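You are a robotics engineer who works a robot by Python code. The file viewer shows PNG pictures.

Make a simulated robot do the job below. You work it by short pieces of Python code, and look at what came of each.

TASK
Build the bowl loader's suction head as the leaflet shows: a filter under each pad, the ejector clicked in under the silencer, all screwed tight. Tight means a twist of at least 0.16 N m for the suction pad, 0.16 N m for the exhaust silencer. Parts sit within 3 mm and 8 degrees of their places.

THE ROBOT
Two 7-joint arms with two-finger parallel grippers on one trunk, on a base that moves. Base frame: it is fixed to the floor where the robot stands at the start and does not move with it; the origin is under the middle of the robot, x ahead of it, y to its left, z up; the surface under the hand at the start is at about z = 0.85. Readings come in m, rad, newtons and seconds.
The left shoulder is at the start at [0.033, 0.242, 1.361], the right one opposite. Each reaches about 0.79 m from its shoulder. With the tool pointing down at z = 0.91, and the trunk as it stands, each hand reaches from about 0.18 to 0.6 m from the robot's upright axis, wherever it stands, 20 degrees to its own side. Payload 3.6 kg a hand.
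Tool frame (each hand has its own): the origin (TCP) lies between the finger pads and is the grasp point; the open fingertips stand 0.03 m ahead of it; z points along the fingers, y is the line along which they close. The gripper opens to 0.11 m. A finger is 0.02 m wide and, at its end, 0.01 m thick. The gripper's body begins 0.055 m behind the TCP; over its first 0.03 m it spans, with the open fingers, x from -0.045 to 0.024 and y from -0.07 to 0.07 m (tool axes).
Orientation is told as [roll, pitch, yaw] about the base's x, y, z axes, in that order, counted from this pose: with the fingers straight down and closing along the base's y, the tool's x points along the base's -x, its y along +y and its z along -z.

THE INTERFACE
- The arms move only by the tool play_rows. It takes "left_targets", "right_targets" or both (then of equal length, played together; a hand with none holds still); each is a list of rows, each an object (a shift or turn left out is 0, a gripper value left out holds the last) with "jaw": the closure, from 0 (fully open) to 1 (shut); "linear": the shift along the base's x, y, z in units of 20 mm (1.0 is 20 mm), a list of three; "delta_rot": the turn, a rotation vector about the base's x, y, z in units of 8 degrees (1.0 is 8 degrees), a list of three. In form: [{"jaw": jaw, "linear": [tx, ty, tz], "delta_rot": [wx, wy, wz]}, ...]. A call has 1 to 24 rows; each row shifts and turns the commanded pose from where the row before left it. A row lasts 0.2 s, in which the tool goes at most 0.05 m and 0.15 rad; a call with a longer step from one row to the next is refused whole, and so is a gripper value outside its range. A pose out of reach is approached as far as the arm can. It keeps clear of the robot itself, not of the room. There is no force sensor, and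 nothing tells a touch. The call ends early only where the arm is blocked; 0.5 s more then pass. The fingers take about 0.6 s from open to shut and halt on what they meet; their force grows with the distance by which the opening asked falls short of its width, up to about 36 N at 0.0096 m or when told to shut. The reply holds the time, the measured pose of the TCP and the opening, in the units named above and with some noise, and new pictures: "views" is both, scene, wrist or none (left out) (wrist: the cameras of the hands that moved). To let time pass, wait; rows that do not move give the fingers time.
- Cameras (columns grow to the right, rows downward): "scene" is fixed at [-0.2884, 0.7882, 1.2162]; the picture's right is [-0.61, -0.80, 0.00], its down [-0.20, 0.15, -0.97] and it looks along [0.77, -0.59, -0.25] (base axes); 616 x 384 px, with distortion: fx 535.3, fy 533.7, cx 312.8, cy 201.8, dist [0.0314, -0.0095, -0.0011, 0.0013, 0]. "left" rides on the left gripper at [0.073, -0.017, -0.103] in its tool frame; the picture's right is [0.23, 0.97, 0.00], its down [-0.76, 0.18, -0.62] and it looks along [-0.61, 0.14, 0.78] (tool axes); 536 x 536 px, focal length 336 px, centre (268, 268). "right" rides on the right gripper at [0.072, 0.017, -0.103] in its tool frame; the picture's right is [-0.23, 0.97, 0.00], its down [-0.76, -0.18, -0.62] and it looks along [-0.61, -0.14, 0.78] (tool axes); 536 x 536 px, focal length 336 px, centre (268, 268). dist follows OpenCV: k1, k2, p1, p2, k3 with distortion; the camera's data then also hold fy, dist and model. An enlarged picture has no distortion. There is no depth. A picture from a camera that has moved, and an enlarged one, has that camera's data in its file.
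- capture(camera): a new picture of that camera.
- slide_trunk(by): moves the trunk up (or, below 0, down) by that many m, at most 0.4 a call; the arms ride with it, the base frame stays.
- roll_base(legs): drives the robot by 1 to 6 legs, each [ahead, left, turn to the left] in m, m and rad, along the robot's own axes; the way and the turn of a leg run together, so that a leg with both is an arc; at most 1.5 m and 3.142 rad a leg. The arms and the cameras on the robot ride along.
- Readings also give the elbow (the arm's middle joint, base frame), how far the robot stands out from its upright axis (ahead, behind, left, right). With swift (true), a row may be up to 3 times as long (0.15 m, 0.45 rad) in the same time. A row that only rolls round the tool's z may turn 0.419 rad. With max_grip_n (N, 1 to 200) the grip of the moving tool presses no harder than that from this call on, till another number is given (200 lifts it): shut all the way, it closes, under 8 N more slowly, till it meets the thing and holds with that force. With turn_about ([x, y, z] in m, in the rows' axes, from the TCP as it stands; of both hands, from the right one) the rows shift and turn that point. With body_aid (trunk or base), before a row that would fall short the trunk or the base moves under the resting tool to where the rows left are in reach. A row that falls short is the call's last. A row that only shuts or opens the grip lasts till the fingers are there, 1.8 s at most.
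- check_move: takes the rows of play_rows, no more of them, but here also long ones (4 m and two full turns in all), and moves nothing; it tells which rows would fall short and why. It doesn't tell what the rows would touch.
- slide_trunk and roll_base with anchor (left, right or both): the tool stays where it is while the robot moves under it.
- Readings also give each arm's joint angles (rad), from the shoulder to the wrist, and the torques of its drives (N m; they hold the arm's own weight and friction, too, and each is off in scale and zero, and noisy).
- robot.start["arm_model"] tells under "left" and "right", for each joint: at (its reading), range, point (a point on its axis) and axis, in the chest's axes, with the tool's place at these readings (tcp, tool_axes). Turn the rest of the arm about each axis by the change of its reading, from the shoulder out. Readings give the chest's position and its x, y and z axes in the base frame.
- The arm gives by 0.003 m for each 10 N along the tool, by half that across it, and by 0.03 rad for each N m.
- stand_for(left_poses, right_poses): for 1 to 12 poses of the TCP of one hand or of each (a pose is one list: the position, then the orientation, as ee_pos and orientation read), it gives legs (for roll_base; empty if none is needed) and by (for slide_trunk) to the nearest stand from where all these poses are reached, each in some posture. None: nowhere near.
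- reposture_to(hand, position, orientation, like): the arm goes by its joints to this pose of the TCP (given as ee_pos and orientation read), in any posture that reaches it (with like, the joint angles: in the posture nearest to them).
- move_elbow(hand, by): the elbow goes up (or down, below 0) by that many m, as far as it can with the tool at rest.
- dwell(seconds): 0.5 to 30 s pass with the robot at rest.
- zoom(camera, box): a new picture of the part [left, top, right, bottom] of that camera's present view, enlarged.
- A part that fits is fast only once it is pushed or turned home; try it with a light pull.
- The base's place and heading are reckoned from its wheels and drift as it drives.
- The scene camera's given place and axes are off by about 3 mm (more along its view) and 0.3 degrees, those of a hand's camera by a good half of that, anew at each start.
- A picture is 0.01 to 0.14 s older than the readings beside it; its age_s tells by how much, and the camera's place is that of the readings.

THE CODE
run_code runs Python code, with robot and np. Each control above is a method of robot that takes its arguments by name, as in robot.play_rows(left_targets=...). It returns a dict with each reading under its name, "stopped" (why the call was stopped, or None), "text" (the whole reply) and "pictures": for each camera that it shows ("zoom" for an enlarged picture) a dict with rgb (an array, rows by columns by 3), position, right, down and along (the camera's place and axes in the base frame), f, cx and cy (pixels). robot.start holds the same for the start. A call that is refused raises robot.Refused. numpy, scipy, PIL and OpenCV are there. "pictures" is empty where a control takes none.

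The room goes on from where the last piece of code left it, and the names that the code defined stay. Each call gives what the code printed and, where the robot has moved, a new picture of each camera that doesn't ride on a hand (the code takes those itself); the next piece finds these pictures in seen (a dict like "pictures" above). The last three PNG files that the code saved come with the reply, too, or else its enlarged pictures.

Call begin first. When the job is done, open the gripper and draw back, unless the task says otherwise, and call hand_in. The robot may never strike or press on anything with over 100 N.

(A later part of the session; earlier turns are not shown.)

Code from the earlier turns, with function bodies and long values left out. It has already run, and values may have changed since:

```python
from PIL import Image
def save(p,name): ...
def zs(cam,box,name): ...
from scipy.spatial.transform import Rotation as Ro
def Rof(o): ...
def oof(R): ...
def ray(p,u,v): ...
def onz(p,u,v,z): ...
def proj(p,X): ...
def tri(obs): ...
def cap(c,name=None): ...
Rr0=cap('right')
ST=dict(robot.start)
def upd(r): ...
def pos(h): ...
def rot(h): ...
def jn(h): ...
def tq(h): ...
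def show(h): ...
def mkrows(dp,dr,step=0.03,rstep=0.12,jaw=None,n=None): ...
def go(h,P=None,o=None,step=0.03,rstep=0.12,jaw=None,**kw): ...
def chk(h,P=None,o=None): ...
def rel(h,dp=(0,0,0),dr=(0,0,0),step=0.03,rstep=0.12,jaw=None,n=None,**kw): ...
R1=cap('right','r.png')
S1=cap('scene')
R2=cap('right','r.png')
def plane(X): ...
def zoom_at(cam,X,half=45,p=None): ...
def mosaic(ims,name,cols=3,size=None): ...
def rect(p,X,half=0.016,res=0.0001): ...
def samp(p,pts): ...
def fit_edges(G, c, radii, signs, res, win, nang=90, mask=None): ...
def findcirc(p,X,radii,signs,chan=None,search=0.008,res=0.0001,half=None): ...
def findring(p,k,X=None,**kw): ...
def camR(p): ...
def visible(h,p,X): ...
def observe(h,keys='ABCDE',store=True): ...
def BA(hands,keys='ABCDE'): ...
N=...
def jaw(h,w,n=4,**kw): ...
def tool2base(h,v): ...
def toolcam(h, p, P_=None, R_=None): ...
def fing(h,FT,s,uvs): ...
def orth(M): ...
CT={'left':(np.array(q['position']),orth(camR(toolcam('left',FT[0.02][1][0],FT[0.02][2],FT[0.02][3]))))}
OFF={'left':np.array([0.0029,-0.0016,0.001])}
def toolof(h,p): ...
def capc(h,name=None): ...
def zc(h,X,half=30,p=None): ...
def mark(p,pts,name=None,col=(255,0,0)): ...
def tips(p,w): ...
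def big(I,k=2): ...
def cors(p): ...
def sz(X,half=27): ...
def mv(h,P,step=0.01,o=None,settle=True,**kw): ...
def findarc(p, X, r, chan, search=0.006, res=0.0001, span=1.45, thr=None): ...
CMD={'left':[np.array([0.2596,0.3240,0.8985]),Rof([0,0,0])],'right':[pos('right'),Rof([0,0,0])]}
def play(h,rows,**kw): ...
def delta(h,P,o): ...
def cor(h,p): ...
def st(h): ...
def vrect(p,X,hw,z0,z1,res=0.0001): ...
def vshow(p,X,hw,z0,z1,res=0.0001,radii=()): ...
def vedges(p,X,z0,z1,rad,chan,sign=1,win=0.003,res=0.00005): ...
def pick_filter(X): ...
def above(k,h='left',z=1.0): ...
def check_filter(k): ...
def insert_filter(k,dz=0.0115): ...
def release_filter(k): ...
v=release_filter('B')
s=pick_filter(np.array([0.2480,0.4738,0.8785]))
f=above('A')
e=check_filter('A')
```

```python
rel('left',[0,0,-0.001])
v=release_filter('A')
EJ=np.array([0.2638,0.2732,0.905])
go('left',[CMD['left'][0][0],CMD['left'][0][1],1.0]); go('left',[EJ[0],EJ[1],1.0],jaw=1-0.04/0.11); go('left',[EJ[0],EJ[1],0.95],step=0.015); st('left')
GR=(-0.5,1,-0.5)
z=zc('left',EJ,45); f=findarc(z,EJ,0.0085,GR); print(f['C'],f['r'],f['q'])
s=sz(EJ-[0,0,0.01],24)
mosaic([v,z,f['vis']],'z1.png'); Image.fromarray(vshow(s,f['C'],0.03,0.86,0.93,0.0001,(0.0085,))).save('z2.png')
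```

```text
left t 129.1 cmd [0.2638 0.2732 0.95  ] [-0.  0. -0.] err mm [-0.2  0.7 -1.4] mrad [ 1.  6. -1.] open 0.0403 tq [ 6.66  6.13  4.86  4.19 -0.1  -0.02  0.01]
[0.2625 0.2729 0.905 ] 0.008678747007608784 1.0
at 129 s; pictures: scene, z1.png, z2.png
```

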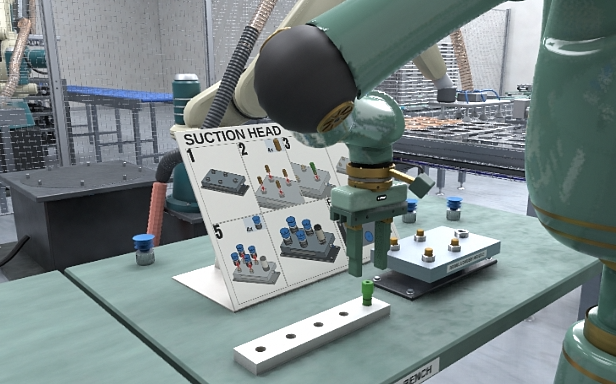

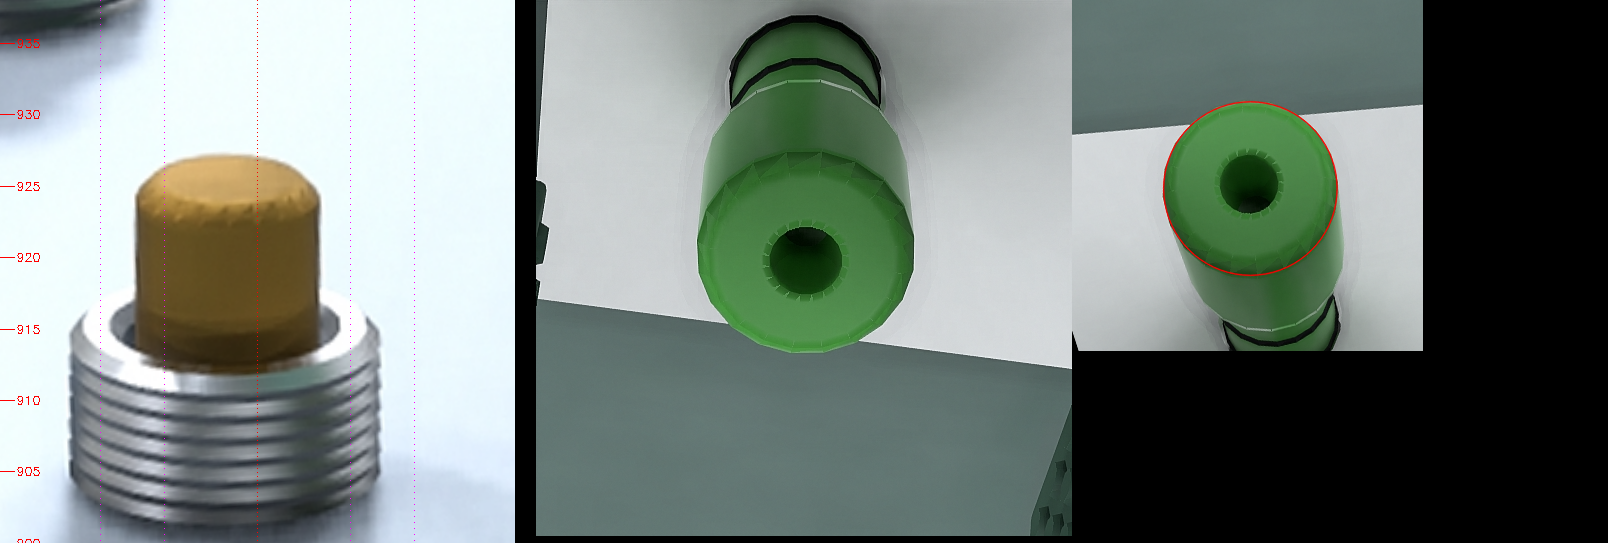

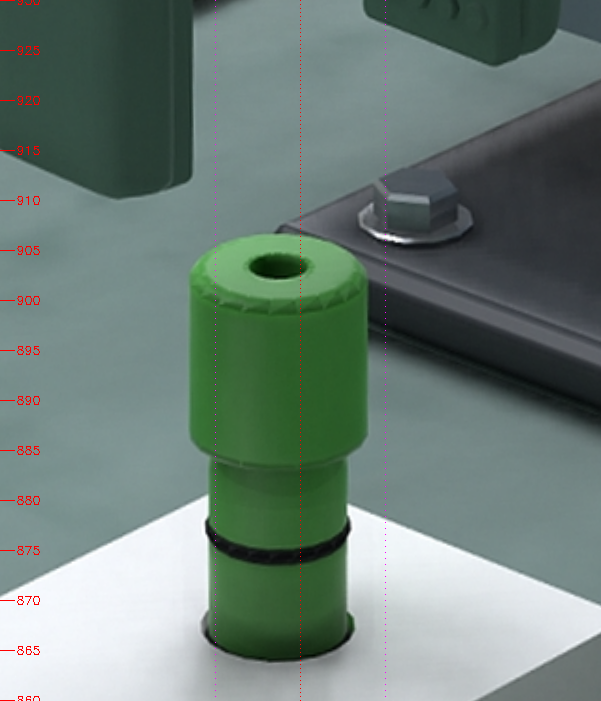

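```python
EJ[2]=0.9025
f=findarc(z,EJ,0.0088,GR); print(f['C'],f['r'],f['q'])
go('left',[f['C'][0],f['C'][1],0.921],step=0.006)
z=zc('left',EJ,50); f=findarc(z,f['C'],0.0088,GR); print(f['C'],f['r'],f['q'],f['C']-CMD['left'][0])
if np.linalg.norm((f['C']-CMD['left'][0])[:2])>0.0004: go('left',[f['C'][0],f['C'][1],0.921])
s0=sz(EJ-[0,0,0.01],24)
play('left',[{'jaw':1.0}],max_grip_n=15); st('left')
rel('left',[0,0,0.024],step=0.006); play('left',[{'jaw':1.0},{},{}],max_grip_n=200); go('left',[f['C'][0],f['C'][1],0.99]); st('left')
c=CMD['left'][0]; s=sz(c-[0,0,0.04],26)
mosaic([s0,vshow(s,c,0.03,0.915,0.985,0.0001,(0.007,))],'z1.png')
```

```text
[0.2637 0.2732 0.9025] 0.008824216173238312 1.0
[0.264  0.2731 0.9025] 0.008861951699239893 1.0 [ 0.0004 -0.0001 -0.0185]
left t 132.1 cmd [0.2637 0.2732 0.921 ] [-0.  0. -0.] err mm [-0.4  0.9 -0.5] mrad [ 0.  7. -3.] open 0.017 tq [ 7.3   5.83  4.9   4.57  0.06 -0.12  0.03]
left t 134.8 cmd [0.264  0.2731 0.99  ] [-0.  0. -0.] err mm [-1.4  2.  -2.4] mrad [-1.  8.  0.] open 0.0163 tq [ 7.55  6.1   5.09  3.73  0.07 -0.11 -0.01]
at 135 s; pictures: scene, z1.png
```

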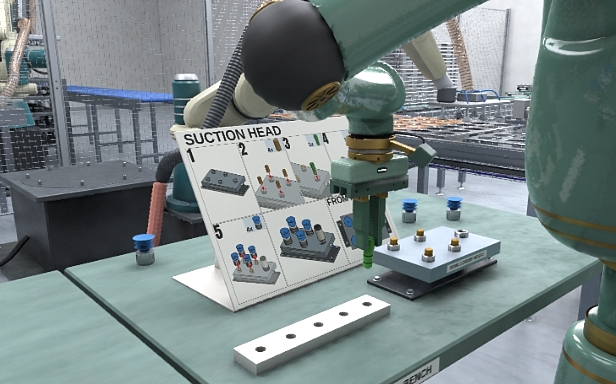

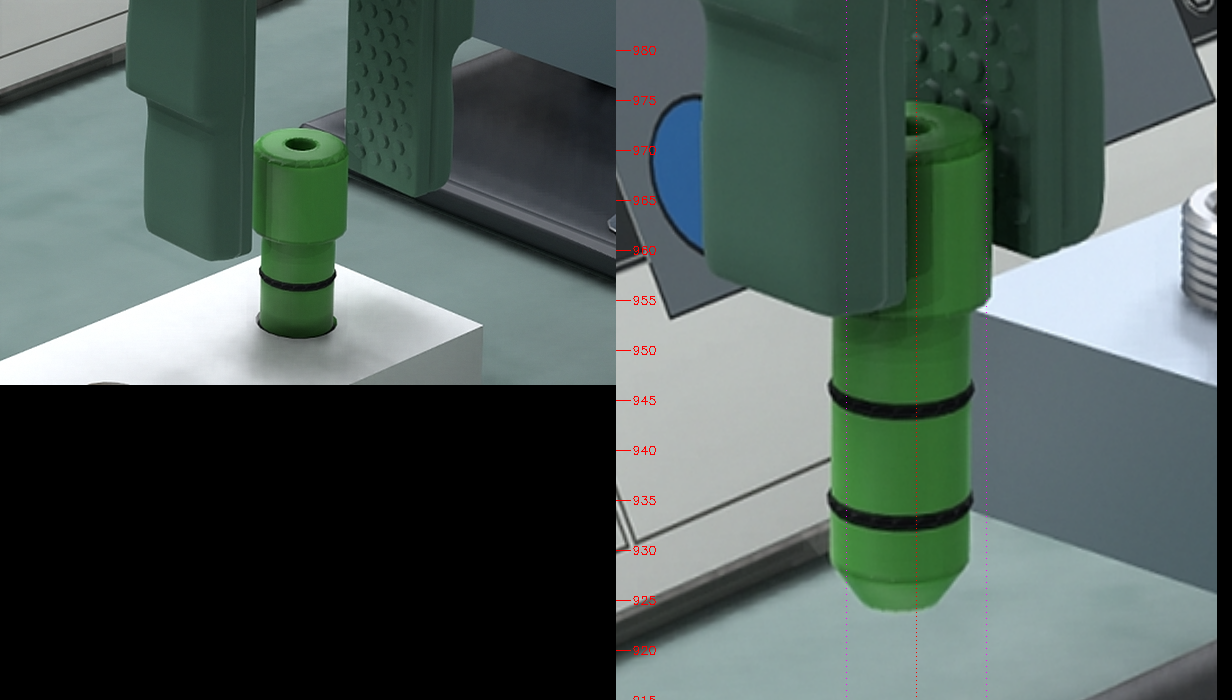

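```python
CMD['left'][1]=Rof([0,0.003,0])
go('left',[0.264,0.2731,1.04],[0,0,0])
N['E'][:2]=[0.3185,-0.0150]
f=above('E',z=1.04); st('left'); show('left'); save({'rgb':f['vis']},'z3.png')
if f['q']>0.5: N['E']=f['C']
go('left',[N['E'][0]+0.001,N['E'][1],0.986],step=0.008); st('left')
def check_ej(z0=0.926,z1=0.928):
    k='E'; s=sz(N[k]+[0,0,0.018],22); h=zc('left',N[k]+[0,0,0.01],55)
    a=vedges(s,N[k],z0,z1,0.0069,GR,win=0.004); b=vedges(s,N[k],0.906,0.911,0.013,(1,1,1),-1,win=0.004); print('ej',a,'port',b,'need',b[0]-a[0])
    mosaic([vshow(s,N[k],0.025,0.9,0.96,0.0001,(0.007,0.013)),h],'z1.png')
    return b[0]-a[0]
check_ej()
```

```text
ring E [ 0.3172 -0.0178  0.915 ] [0.0085 0.012 ] 0.95
left t 138.2 cmd [ 0.3185 -0.015   1.04  ] [0. 0. 0.] err mm [ 1.2  2.  -1.5] mrad [-3. -3. -1.] open 0.0163 tq [12.3  -2.23  6.29  4.26 -0.09  0.03 -0.08]
left t 138.2 pos [ 0.3197 -0.013   1.0385] ori [-0.003 -0.003 -0.001] open 0.0163 q [ 0.935  0.178 -1.335  1.866  1.785 -2.299  2.363] tq [12.3  -2.23  6.29  4.26 -0.09  0.03 -0.08]
left t 139.9 cmd [ 0.3182 -0.0178  0.986 ] [0. 0. 0.] err mm [ 0.2 -0.5 -1.3] mrad [-2. -1. -1.] open 0.0163 tq [11.63 -3.11  5.64  4.92 -0.05  0.06 -0.04]
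ej (np.float64(-0.00255), np.float64(0.0083), array([-0.7995, -0.6007,  0.    ])) port (np.float64(-0.003974999999999999), np.float64(0.012975), array([-0.7995, -0.6007,  0.    ])) need -0.0014249999999999992
at 140 s; pictures: scene, z3.png, z1.png
```

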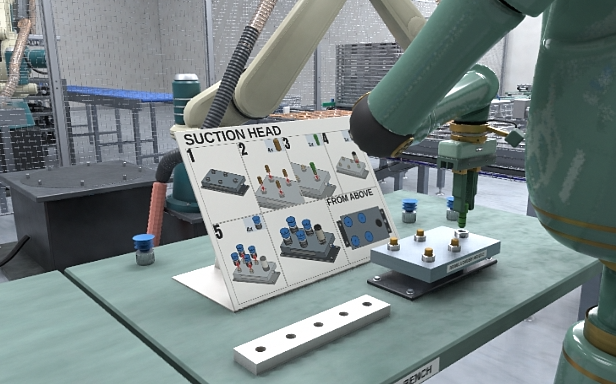

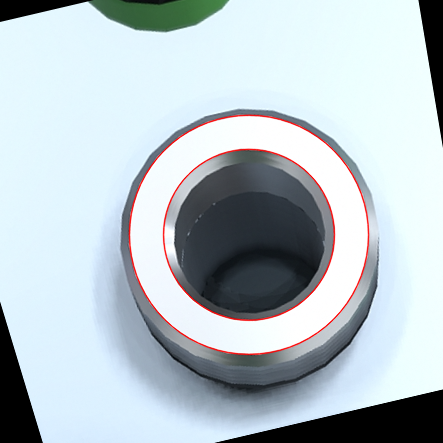

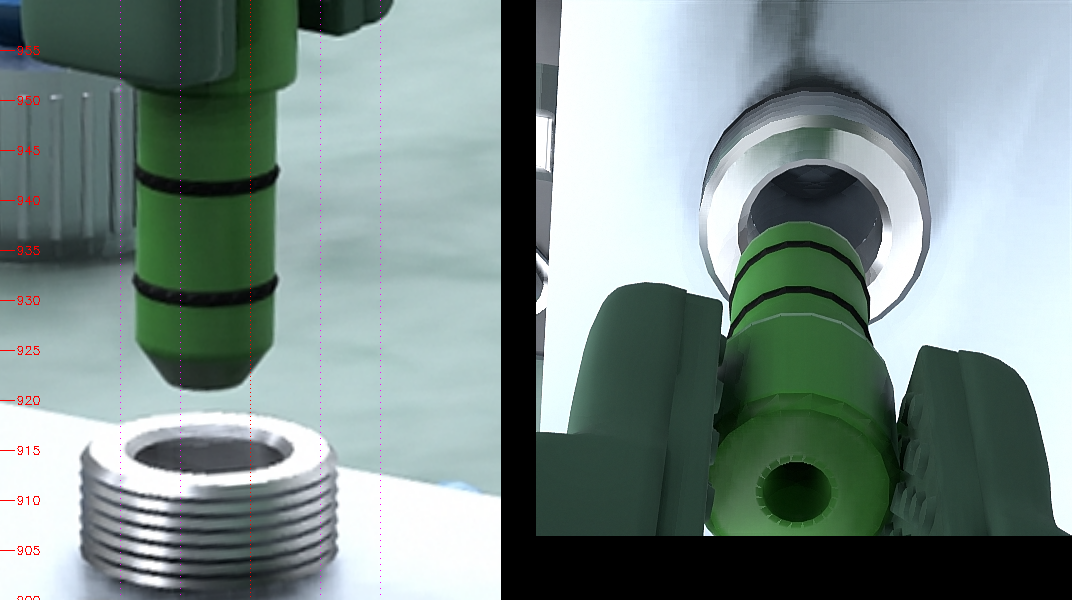

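```python
def check_ej(z0=0.926,z1=0.928):
    k='E'; X=N[k]+np.array([0.0032,0.0024,0]); s=sz(X+[0,0,0.015],22); h=zc('left',N[k]+[0,0,0.01],55)
    mosaic([vshow(s,X,0.025,0.9,0.955,0.0001,(0.007,0.013)),h],'z1.png')
rel('left',[-0.0014,0.0011,-0.006],step=0.003); st('left'); check_ej()
```

```text
left t 140.8 cmd [ 0.3168 -0.0167  0.98  ] [0. 0. 0.] err mm [-0.5  0.1 -2.2] mrad [-3. -1. -1.] open 0.0163 tq [11.57 -2.83  5.23  4.67 -0.05  0.   -0.03]
at 141 s; pictures: scene, z1.png
```

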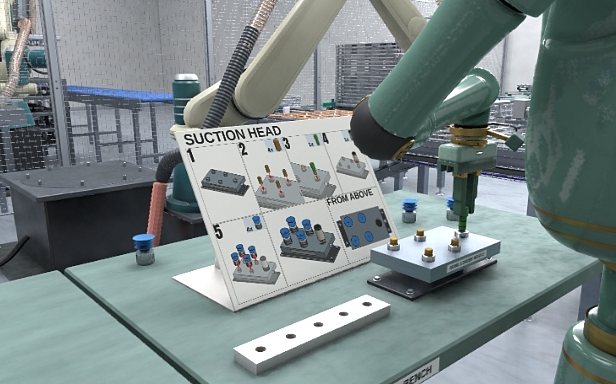

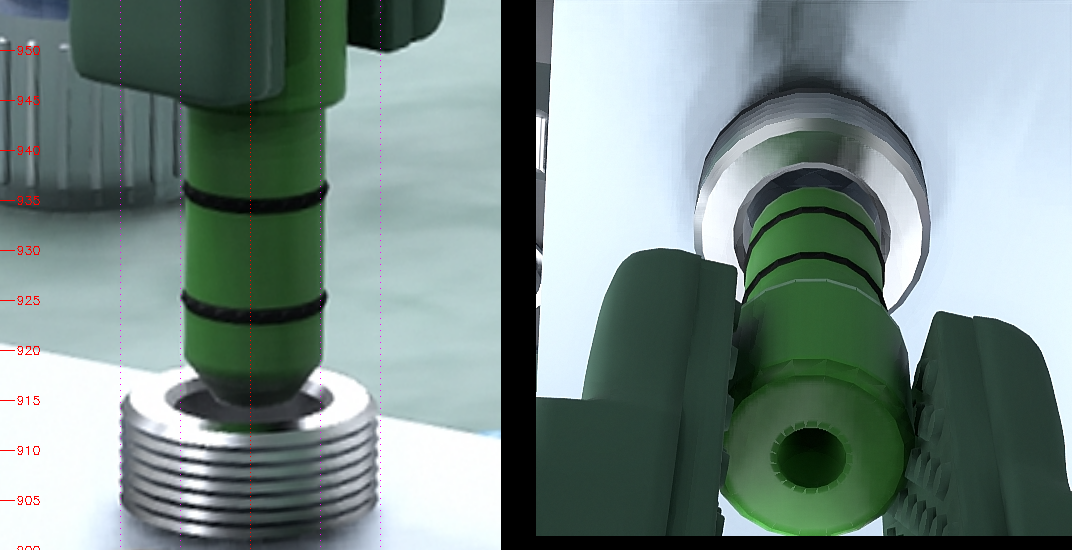

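```python
def fk(h,q):
    m=robot.start['arm_model'][h]; R=np.eye(3); t=np.zeros(3); ax=[];pt=[]
    for i in range(7):
        a=R@np.array(m['axis'][i]); a/=np.linalg.norm(a); p_=R@np.array(m['point'][i])+t; ax.append(a); pt.append(p_)
        Ri=Ro.from_rotvec(a*(q[i]-m['at'][i])).as_matrix(); R=Ri@R; t=Ri@(t-p_)+p_
    C=np.array(ST['chest axes']).T; c=np.array(ST['chest position'])
    tcp=C@(R@np.array(m['tcp'])+t)+c; ax=[C@a for a in ax]; pt=[C@p_+c for p_ in pt]
    J=np.array([np.r_[np.cross(a,tcp-p_),a] for a,p_ in zip(ax,pt)]).T
    return tcp,J,pt
def force(h,t0):
    _,J,_=fk(h,jn(h)); W=np.array([1/.5,1/.5,1/.3,1/.3,1/.15,1/.15,1/.05])
    Jf=J[:3].T
    return np.linalg.lstsq(Jf*W[:,None],(tq(h)-t0)*W,rcond=None)[0]   # force the tool puts on the world
print(fk('left',jn('left'))[0],pos('left'))
rel('left',[0.0005,-0.0001,-0.003],step=0.002); t0=tq('left'); st('left')
for i in range(7):
    rel('left',[0,0,-0.003],step=0.0015); Fz=force('left',t0); print(CMD['left'][0][2],pos('left')[2],np.round(Fz,1))
    if Fz[2]<-12: break
check_ej()
```

```text
[ 0.3163 -0.0154  0.9779] [ 0.3163 -0.0166  0.9778]
left t 141.5 cmd [ 0.3173 -0.0168  0.977 ] [0. 0. 0.] err mm [ 2.  -0.3 -1.8] mrad [-2. -1. -1.] open 0.0163 tq [11.55 -3.56  5.51  4.87 -0.09  0.04 -0.03]
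0.974 0.973 [ 0.7 -0.3 -1.8]
0.9710000000000001 0.9697 [ 0.3 -0.5 -1.1]
0.9680000000000002 0.964 [-0.8  0.5  0.2]
0.9650000000000003 0.9629 [-0.4  0.6 -1.1]
0.9620000000000004 0.9597 [-0.  -0.3 -0.7]
0.9590000000000005 0.9565 [-0.5 -0.1 -0.4]
0.9560000000000006 0.9543 [-0.7 -0.2 -0.8]
at 147 s; pictures: scene, z1.png
```

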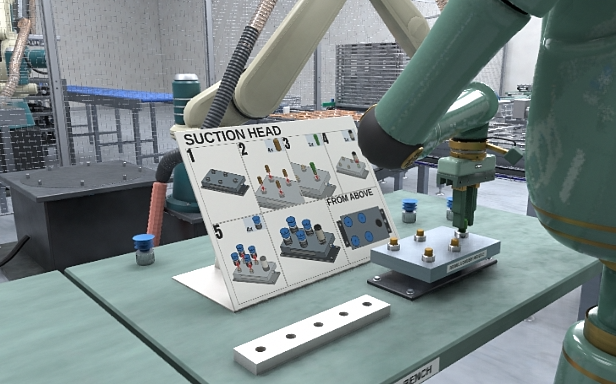

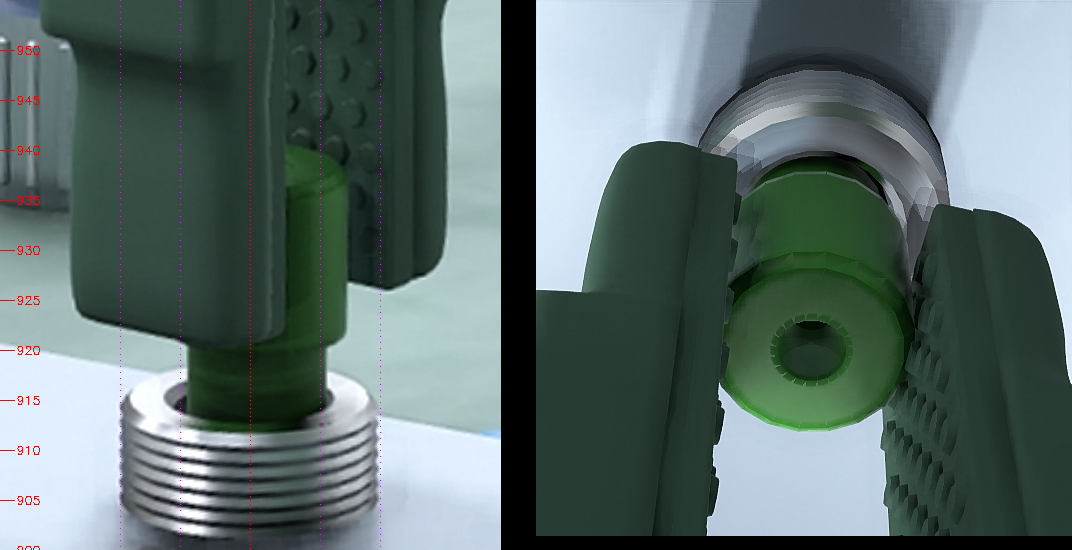

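```python
rel('left',[0.0005,0.0001,-0.001])
for i in range(14):
    rel('left',[0,0,-0.001]); Fz=force('left',t0); print(round(CMD['left'][0][2],4),pos('left')[2],np.round(Fz,1))
    if Fz[2]<-22: break
check_ej()
```

```text
0.954 0.9527 [-0.1 -0.9 -0.9]
0.953 0.9518 [-0.6 -0.7 -0.8]
0.952 0.9515 [ 0.1 -0.5 -0.8]
0.951 0.949 [ 0.3 -0.7 -1.5]
0.95 0.9485 [ 0.8 -1.6 -3.6]
0.949 0.9476 [ 0.9 -1.3 -4.7]
0.948 0.9476 [ 2.1 -2.7 -8.7]
0.947 0.9476 [ 0.6 -1.2 -6.7]
0.946 0.9476 [  2.4  -4.1 -14.6]
0.945 0.9476 [  1.5  -5.3 -17.2]
0.944 0.9476 [  1.6  -3.  -14. ]
0.943 0.9476 [  3.   -5.2 -19.8]
0.942 0.9476 [  3.6  -5.9 -22.8]
at 152 s; pictures: scene, z1.png
```

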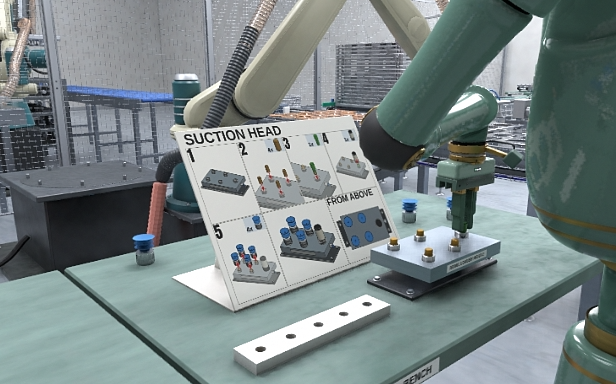

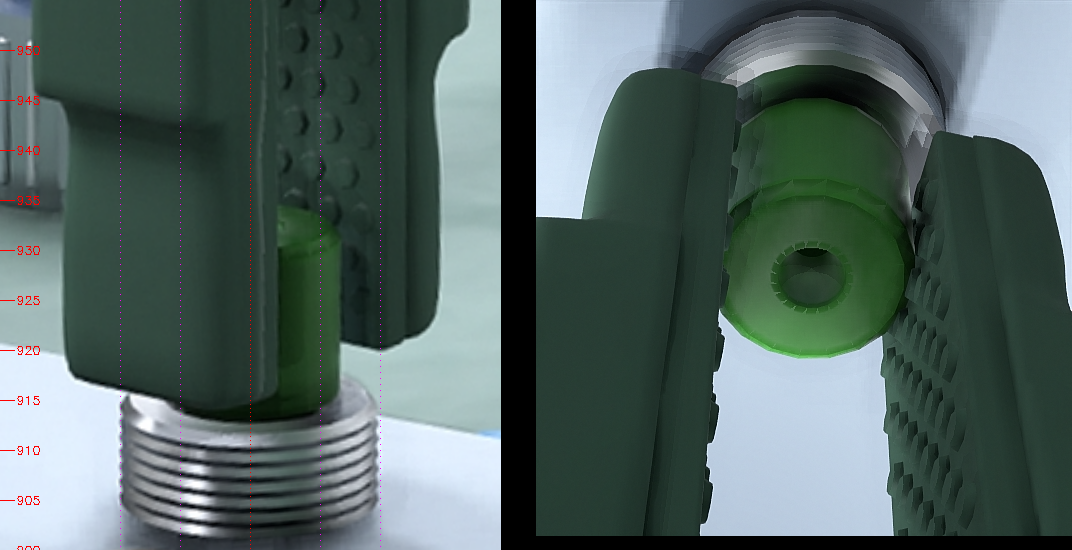

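```python
def ejimg():
    X=N['E']+np.array([0.0032,0.0024,0]); s=sz(X+[0,0,0.008],20); return vshow(s,X,0.018,0.905,0.94,0.00007,(0.009,))
ims=[ejimg()]
rel('left',[0,0,0.006],step=0.002); print(round(CMD['left'][0][2],4),pos('left')[2],np.round(force('left',t0),1))
for i in range(5):
    rel('left',[0,0,0.001]); Fz=force('left',t0); print(round(CMD['left'][0][2],4),pos('left')[2],np.round(Fz,1))
    if i==1: ims.append(ejimg())
    if Fz[2]>8: break
ims.append(ejimg()); mosaic(ims,'z1.png')
```

```text
0.948 0.9476 [ 0.5 -0.8 -4.7]
0.949 0.9476 [-0.8 -1.3 -0.3]
0.95 0.9476 [-1.  -1.9 -1.7]
0.951 0.9476 [-3.   0.4  4.3]
0.952 0.9476 [-1.7  1.5  7.1]
0.953 0.9476 [ 1.5 -0.5  8.6]
at 155 s; pictures: scene, z1.png
```

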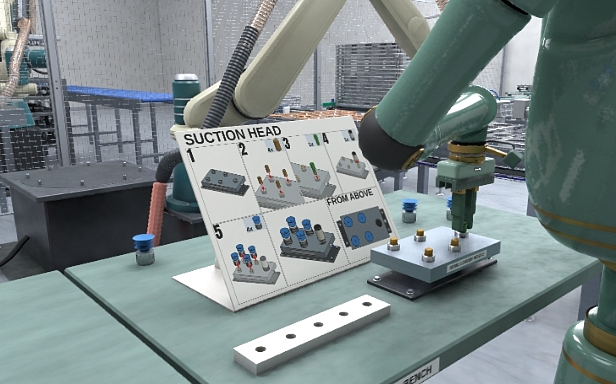

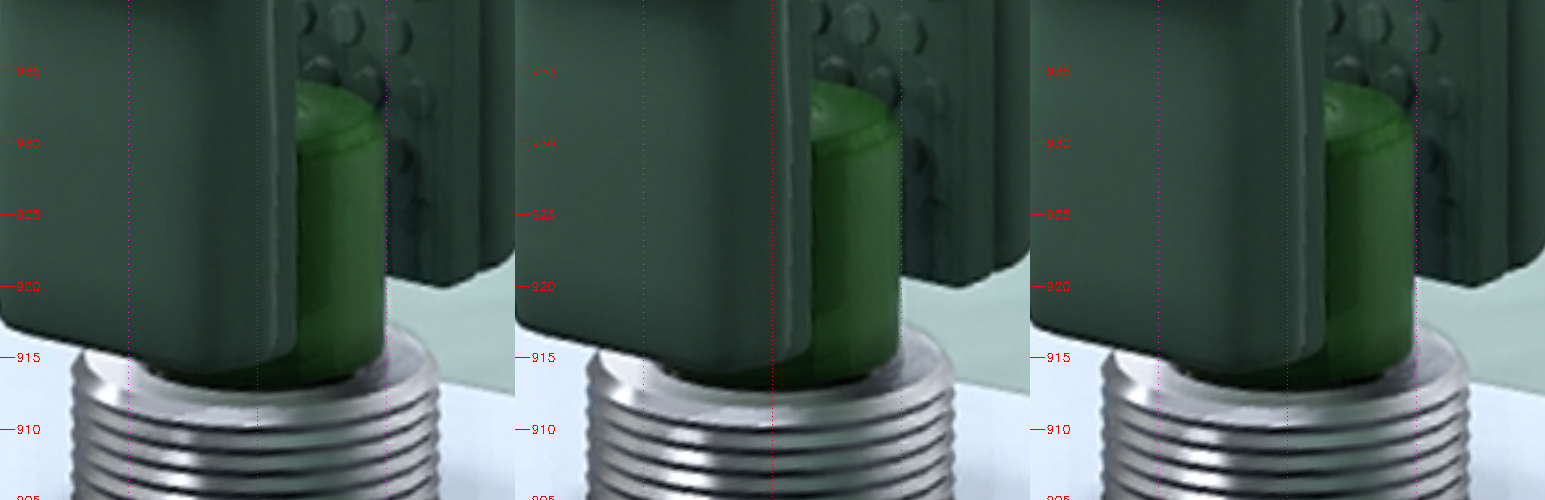

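```python
rel('left',[0,0,-0.003],step=0.002)
jaw('left',0.04); rel('left',[0,0,0.06],step=0.015)
save(sz([0.31,0.06,0.92],45),'z1.png')
go('left',[0.30,0.10,1.10]); go('left',[0.25,0.33,1.15]); st('left'); show('left'); show('right')
for P_ in ([0.70,-0.124,0.91],[0.70,-0.124,1.0]):
    for tr in ('right','left'):
        print(tr,P_,robot.stand_for(**{tr+'_poses':[P_+[0,0,0]]})['text'].replace('\n',' '))
```

```text
left t 160.5 cmd [0.25 0.33 1.15] [0. 0. 0.] err mm [ 20.4 -90.1 -21.1] mrad [-8. -2. -4.] open 0.0404 tq [ 9.28  3.76  5.17  1.59  0.07 -0.09  0.02]
left t 160.5 pos [0.2704 0.2399 1.1289] ori [-0.008 -0.002 -0.004] open 0.0404 q [ 0.918  1.087 -1.004  2.515  2.126 -2.211  2.096] tq [ 9.28  3.76  5.17  1.59  0.07 -0.09  0.02]
right t 160.5 pos [ 0.3204 -0.3017  1.1198] ori [0.001 0.001 0.001] open 0.11 q [ 2.007  1.218 -2.22   2.302 -2.094  1.518 -2.534] tq [10.09 -3.    5.76  0.75 -0.14 -0.04  0.04]
right [0.7, -0.124, 0.91] legs: [[0.075, 0.0, 0.0], [0.0, 0.0, 0.524]] by: -0.1
left [0.7, -0.124, 0.91] legs: [[0.0, 0.0, -1.047]] by: -0.2
right [0.7, -0.124, 1.0] legs: [[0.075, 0.0, 0.0], [0.0, 0.0, 0.524]] by: -0.1
left [0.7, -0.124, 1.0] legs: [[0.075, -0.15, 0.0], [0.0, 0.0, -0.524]] by: -0.1
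at 160 s; pictures: scene, z1.png
```

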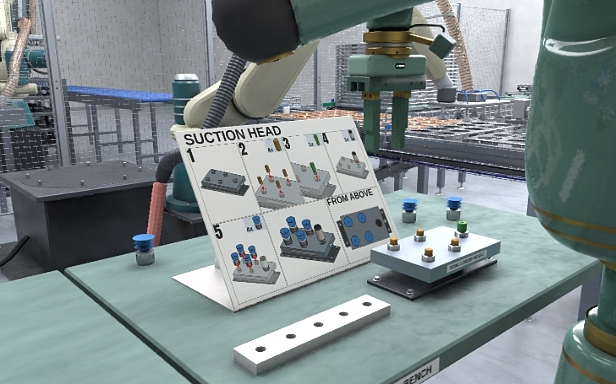

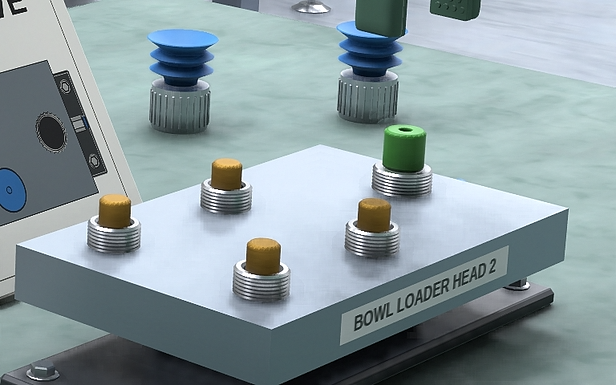

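```python
class Short(Exception): pass
def play(h,rows,tol=0.012,**kw):
    r=None
    for i in range(0,len(rows),24):
        r=upd(robot.play_rows(**{h+'_targets':rows[i:i+24]},**kw))
        for w in rows[i:i+24]:
            CMD[h][0]=CMD[h][0]+np.array(w.get('linear',[0,0,0]))*0.02
            CMD[h][1]=Ro.from_rotvec(np.array(w.get('delta_rot',[0,0,0]))*np.radians(8)).as_matrix()@CMD[h][1]
        e=np.linalg.norm(pos(h)-CMD[h][0]); a=Ro.from_matrix(rot(h)@CMD[h][1].T).magnitude()
        if r.get('stopped') or e>tol or a>0.06:
            print('SHORT',e,a); print(r['text']); CMD[h]=[pos(h),rot(h)]; raise Short()
    return r
CMD['left']=[pos('left'),rot('left')]
r=rel('left',[0.02,0,0]); st('left')
go('left',[0.32,0.36,1.2],[0,0,0]); st('left')
FR={}
for w in (0.11,0.02):
    jaw('right',w); p=cap('right'); op=ST['right_opening']; print(op)
    zz=[zoom_at('right',tool2base('right',[0,s*(op/2+0.003),0.024]),45,p) for s in (-1,1)]
    FR[w]=(op,zz,pos('right'),rot('right'))
mosaic(FR[0.11][1],'z1.png'); mosaic(FR[0.02][1],'z2.png')
for w in FR:
    q=toolcam('right',FR[w][1][0],FR[w][2],FR[w][3]); print(q['position'],q['right'],q['down'],q['along'])
```

```text
left t 161.2 cmd [0.2904 0.2399 1.1289] [-0.008 -0.002 -0.004] err mm [ 1.4 -1.7 -1. ] mrad [5. 2. 3.] open 0.0404 tq [ 9.23  3.19  5.79  1.91 -0.1   0.02  0.02]
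left t 162.8 cmd [0.32 0.36 1.2 ] [-0.  0. -0.] err mm [ 1.1 -2.3 -2.8] mrad [3. 3. 7.] open 0.0404 tq [ 8.85  4.89  6.35  0.25 -0.09 -0.14  0.03]
0.11
0.0197
[ 0.0717  0.0174 -0.1041] [-0.2285  0.9736  0.0006] [-0.7611 -0.1782 -0.6236] [-0.6071 -0.143   0.7817]
[ 0.0713  0.0165 -0.1054] [-0.2288  0.9735  0.0005] [-0.7606 -0.1784 -0.6243] [-0.6077 -0.1432  0.7811]
at 165 s; pictures: scene, z1.png, z2.png
```

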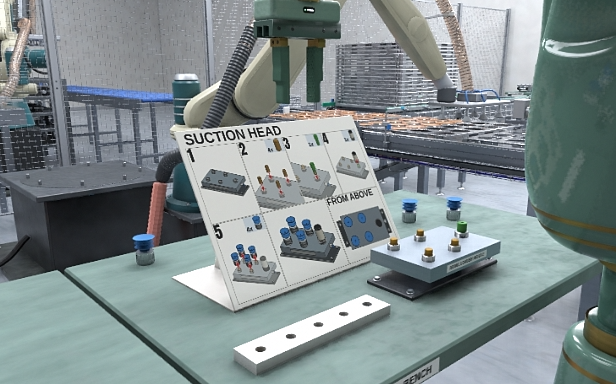

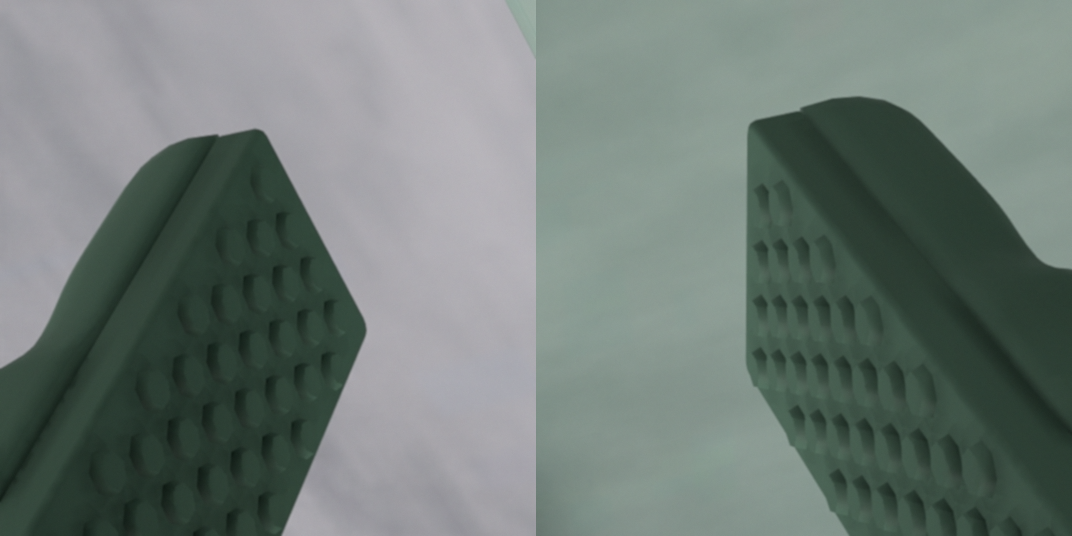

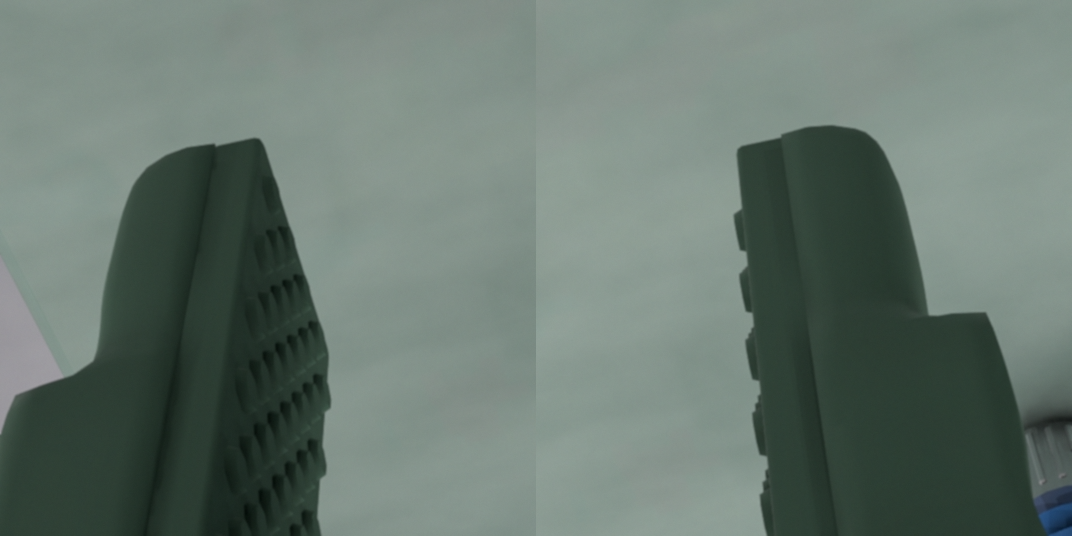

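```python
CT['right']=(np.array([0.072,0.017,-0.103]),orth(np.array([[-0.2286,0.9736,0.0],[-0.7612,-0.1785,-0.6235],[-0.6070,-0.1425,0.7818]]).T))
def tcam(h,p):
    q=dict(p); q['position']=CT[h][0].copy(); q['right'],q['down'],q['along']=CT[h][1].T; return q
def fing(h,FT,s,uvs):
    obs=[]
    for w,uv in uvs.items():
        op,zz,P_,R_=FT[w]; q=tcam(h,zz[0 if s<0 else 1]); q['position']=q['position']-np.array([0,s*op/2,0]); obs.append((q,*uv))
    return tri(obs)
print(fing('right',FR,-1,{0.11:(219,134),0.02:(215,143)}),fing('right',FR,1,{0.11:(264,108),0.02:(245,135)}))
print(fing('right',FR,-1,{0.11:(262,127),0.02:(260,136)}),fing('right',FR,1,{0.11:(213,121),0.02:(201,147)}))
for s,uv in((-1,(368,331)),(1,(210,370))):
    q=tcam('right',FR[0.11][1][0 if s<0 else 1]); print([onz(q,*uv,z_) for z_ in (0.028,0.030,0.032)])
```

```text
(array([ 0.0098, -0.0042,  0.03  ]), [3.9451416508631586e-05, 3.9451416508627344e-05]) (array([0.0097, 0.0039, 0.0298]), [6.758852794420255e-05, 6.758852794420004e-05])
(array([ 0.0095, -0.001 ,  0.0303]), [5.099649481666216e-05, 5.099649481667136e-05]) (array([0.0093, 0.0006, 0.0302]), [4.746428571500707e-05, 4.7464285714996263e-05])
[array([-0.0087, -0.0549,  0.028 ]), array([-0.0099, -0.056 ,  0.03  ]), array([-0.0112, -0.0571,  0.032 ])]
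[array([-0.0089,  0.0548,  0.028 ]), array([-0.0101,  0.0554,  0.03  ]), array([-0.0113,  0.056 ,  0.032 ])]
at 165 s; pictures: none, as the robot has not moved
```

```python
OFF['right']=np.array([-0.0003,-0.0002,0.0002])
print('caster',onz(R2,15,287,0.05))
CMD['right']=[np.array([0.3204,-0.3018,1.1197]),Rof([0.001,0,0.001])]
jaw('right',0.11)
go('right',[0.30,-0.42,1.12],[0,0,-1.57]); a=capc('right')
go('right',[0.26,-0.45,1.12],[0,0,-3.0]); b=capc('right'); st('right')
go('right',[0.20,-0.52,1.10],[0,0,-4.0]); c=capc('right'); st('right'); show('right')
mosaic([a,b,c],'z1.png'); V1=(a,b,c)
```

```text
caster [ 0.9964 -1.4543  0.05  ]
right t 172.9 cmd [ 0.26 -0.45  1.12] [ 0.  0. -3.] err mm [ 1.4  2.8 -1.1] mrad [-1. -1. -4.] open 0.1099 tq [ 3.99 -4.16  6.23  0.9  -0.1  -0.11  0.01]
right t 175.1 cmd [ 0.2  -0.52  1.1 ] [0.     0.     2.2832] err mm [-0.2  1.6 -0.2] mrad [ 1. -3. -4.] open 0.1099 tq [ 0.45 -5.2   6.29  1.73 -0.2  -0.26  0.04]
right t 175.1 pos [ 0.1998 -0.5184  1.0998] ori [-0.003  0.001  2.279] open 0.1099 q [ 2.033  2.126 -2.053  2.182 -2.452  1.955  0.332] tq [ 0.45 -5.2   6.29  1.73 -0.2  -0.26  0.04]
at 175 s; pictures: scene, z1.png
```

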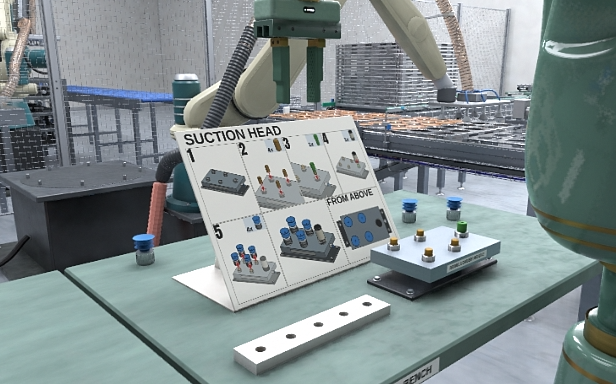

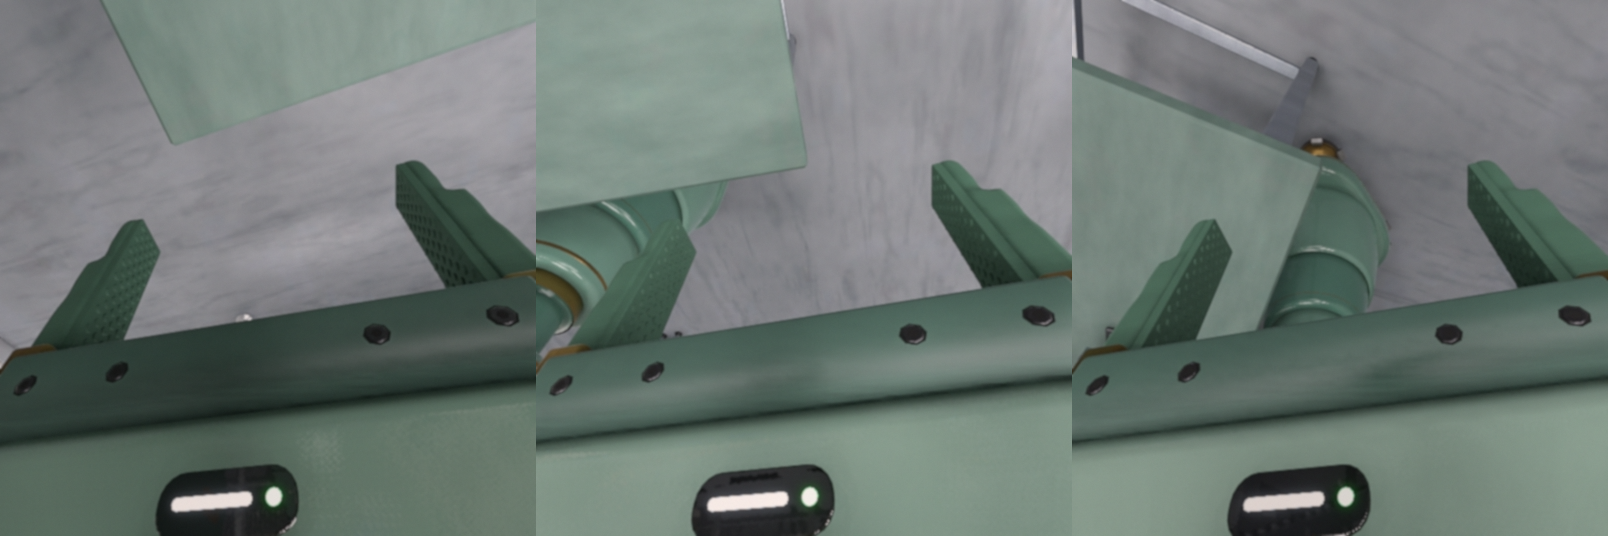

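```python
a,b,c=V1
print('corner',onz(a,174,144,0.85),onz(b,806-536,165,0.85),'edge',onz(b,0,212,0.85),'leg foot',onz(c,1312-1072,62,0.0),'wheel',onz(c,1318-1072,145,0.06))
Rt=Ro.from_rotvec([0.6,0,0]).as_matrix()@Rof([0,0,-4.71]); o_=oof(Rt)
chk('right',[0.12,-0.62,0.98],o_)
go('right',[0.12,-0.62,0.98],o_); st('right'); d=capc('right','z1.png')
```

```text
corner [ 0.1885 -0.4445  0.85  ] [ 0.1871 -0.446   0.85  ] edge [ 0.1568 -0.1037  0.85  ] leg foot [ 0.2415 -0.4138  0.    ] wheel [ 0.123  -0.2132  0.06  ]
every row is in reach
right t 177.2 cmd [ 0.12 -0.62  0.98] [-0.0016 -0.6     1.5737] err mm [ 1.   1.4 -1.1] mrad [-1. -6. -3.] open 0.1099 tq [-0.78 -9.77  5.74  1.01  0.2   0.15  0.  ]
at 177 s; pictures: scene, z1.png
```

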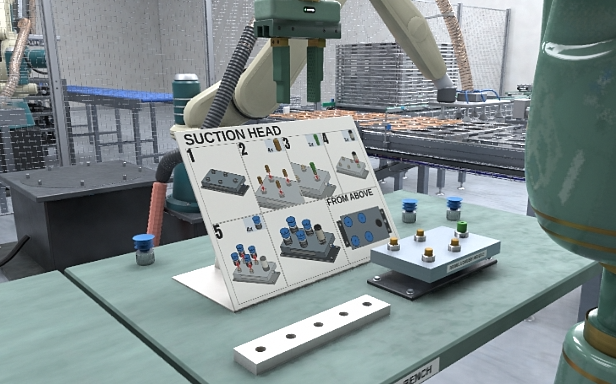

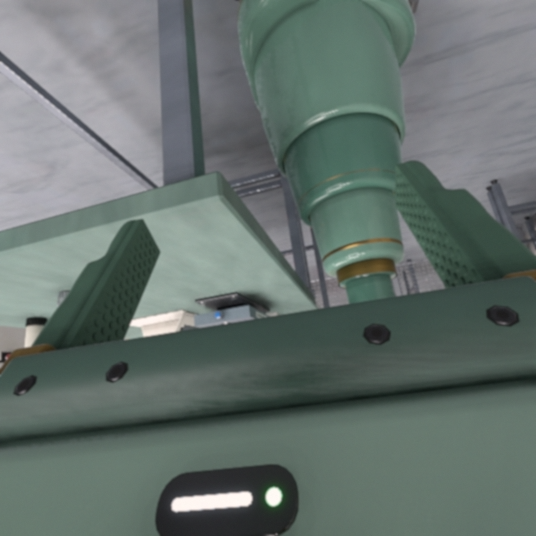

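```python
go('right',[0.22,-0.52,1.12],[0,0,-4.0]); go('right',[0.30,-0.42,1.15],[0,0,-2.0]); go('right',[0.36,-0.34,1.2],[0,0,-0.5]); st('right'); show('right')
chk('right',[0.56,-0.14,1.2],[0,0,0.35])
chk('left',[0.52,0.55,1.25],[0,0,-0.4])
```

```text
right t 186.0 cmd [ 0.36 -0.34  1.2 ] [ 0.   0.  -0.5] err mm [ 0.8  3.4 -0.2] mrad [-2.  5. -1.] open 0.1099 tq [10.61 -2.55  6.49 -0.86  0.02 -0.13  0.07]
right t 186.0 pos [ 0.3608 -0.3366  1.1998] ori [-0.004  0.004 -0.501] open 0.1099 q [ 1.946  1.278 -1.854  2.131 -2.072  1.894 -2.409] tq [10.61 -2.55  6.49 -0.86  0.02 -0.13  0.07]
right hand would fall short: row 11, 12 (row 11: joint 7 at its end (1 is at the shoulder); short by 0.023 m and 0.07 rad; another posture of the arm reaches the last pose; with body_aid the robot looks for a place from which the rows are in reach)
every row is in reach
at 186 s; pictures: scene
```

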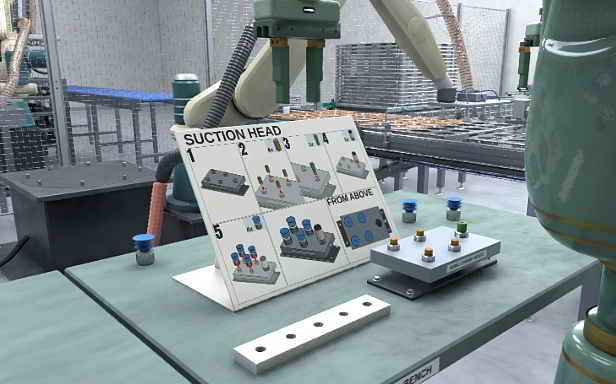

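```python
go('right',[0.56,-0.14,1.22],[0,0,-0.1]); st('right'); show('right'); a=capc('right','z1.png')
go('left',[0.32,0.40,1.27]); go('left',[0.54,0.52,1.27],[0,0,-0.4]); st('left'); show('left'); b=capc('left','z2.png')
V2=(a,b)
```

```text
right t 188.6 cmd [ 0.56 -0.14  1.22] [ 0.   0.  -0.1] err mm [1.  2.7 0.8] mrad [ 2.  1. -1.] open 0.1099 tq [20.08  0.43  6.34 -1.17 -0.11 -0.25  0.03]
right t 188.6 pos [ 0.561  -0.1373  1.2208] ori [ 0.002  0.001 -0.101] open 0.1099 q [ 1.817  0.325 -1.812  1.115 -1.885  1.82  -2.852] tq [20.08  0.43  6.34 -1.17 -0.11 -0.25  0.03]
left t 192.0 cmd [0.54 0.52 1.27] [ 0.   0.  -0.4] err mm [-0.3 -3.6 -2. ] mrad [1. 6. 2.] open 0.0404 tq [16.74  0.85  4.19  3.24 -0.09 -0.06 -0.06]
left t 192.0 pos [0.5397 0.5164 1.268 ] ori [-0.001  0.006 -0.398] open 0.0404 q [ 1.588  0.77  -0.956  0.689  2.061 -2.506  0.417] tq [16.74  0.85  4.19  3.24 -0.09 -0.06 -0.06]
at 192 s; pictures: scene, z1.png, z2.png
```

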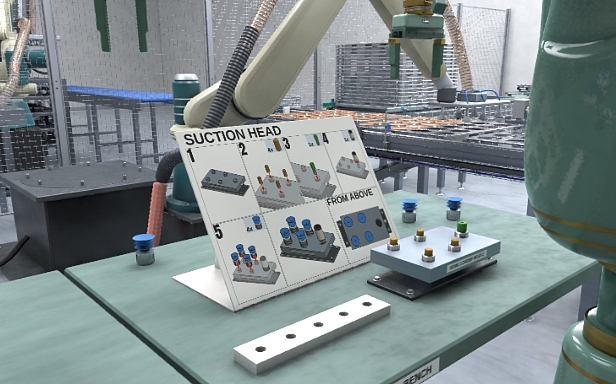

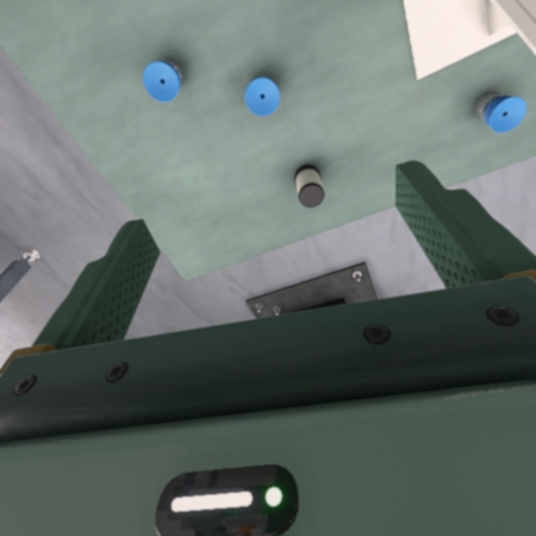

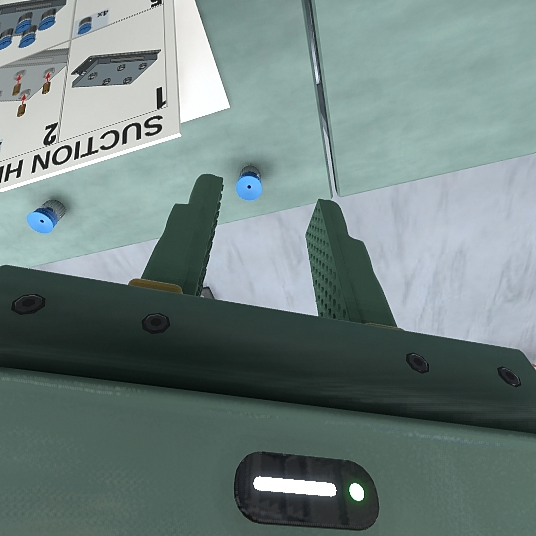

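```python
a,b=V2
print('pad4',tri([(a,505,114),(b,41,221)]))
print('padL',tri([(b,249,188),(cors(S1),143,237)]))
print('pad1',tri([(a,262,96),(cors(S1),409,201)]),'pad2',tri([(a,162,81),(cors(S1),454,198)]))
print('sil',tri([(a,311,195),(R1,319,249),(Rr0,211,275)]), onz(a,307,175,0.85))
print('foot',onz(a,417,80,0.852),onz(b,230,108,0.852),'leaf top left',tri([(b,181,136),(cors(S1),170,126)]))
print('far edge',onz(a,186,279,0.85),onz(a,535,156,0.85),onz(b,335,197,0.85),'pedestal',onz(a,247,300,0),onz(a,365,262,0))
SIL=np.array([0.70,-0.124,0.89])
mosaic([zc('right',SIL,30),zc('right',[0.68,0.12,0.88],30),zc('left',[0.67,0.455,0.88],30)],'z1.png')
s=sz([0.569,-0.147,0.875],20); Image.fromarray(vshow(s,[0.569,-0.147,0.875],0.03,0.84,0.91,0.0001)).save('z2.png')
```

```text
pad4 (array([0.6833, 0.1174, 0.8952]), [0.0010945317454874614, 0.0010945317454876962])
padL (array([0.6811, 0.4668, 0.9045]), [0.00019890238109393144, 0.0001989023810939639])
pad1 (array([ 0.5717, -0.1467,  0.9034]), [0.004650500959397733, 0.004650500959397626]) pad2 (array([ 0.5201, -0.2461,  0.9071]), [0.00315403231718441, 0.003154032317184559])
sil (array([ 0.7015, -0.1256,  0.9105]), [0.001934479349572111, 0.0019060198894994037, 0.0009894848673062287]) [ 0.6994 -0.1268  0.85  ]
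foot [0.6231 0.0339 0.852 ] [0.5789 0.4575 0.852 ] leaf top left (array([0.5334, 0.4581, 1.1262]), [0.00012484478881582154, 0.00012484478881592633])
far edge [ 0.8221 -0.39    0.85  ] [0.7772 0.1873 0.85  ] [0.7466 0.6    0.85  ] pedestal [ 1.6617 -0.6388  0.    ] [ 1.6081  0.0097 -0.    ]
at 192 s; pictures: z1.png, z2.png
```

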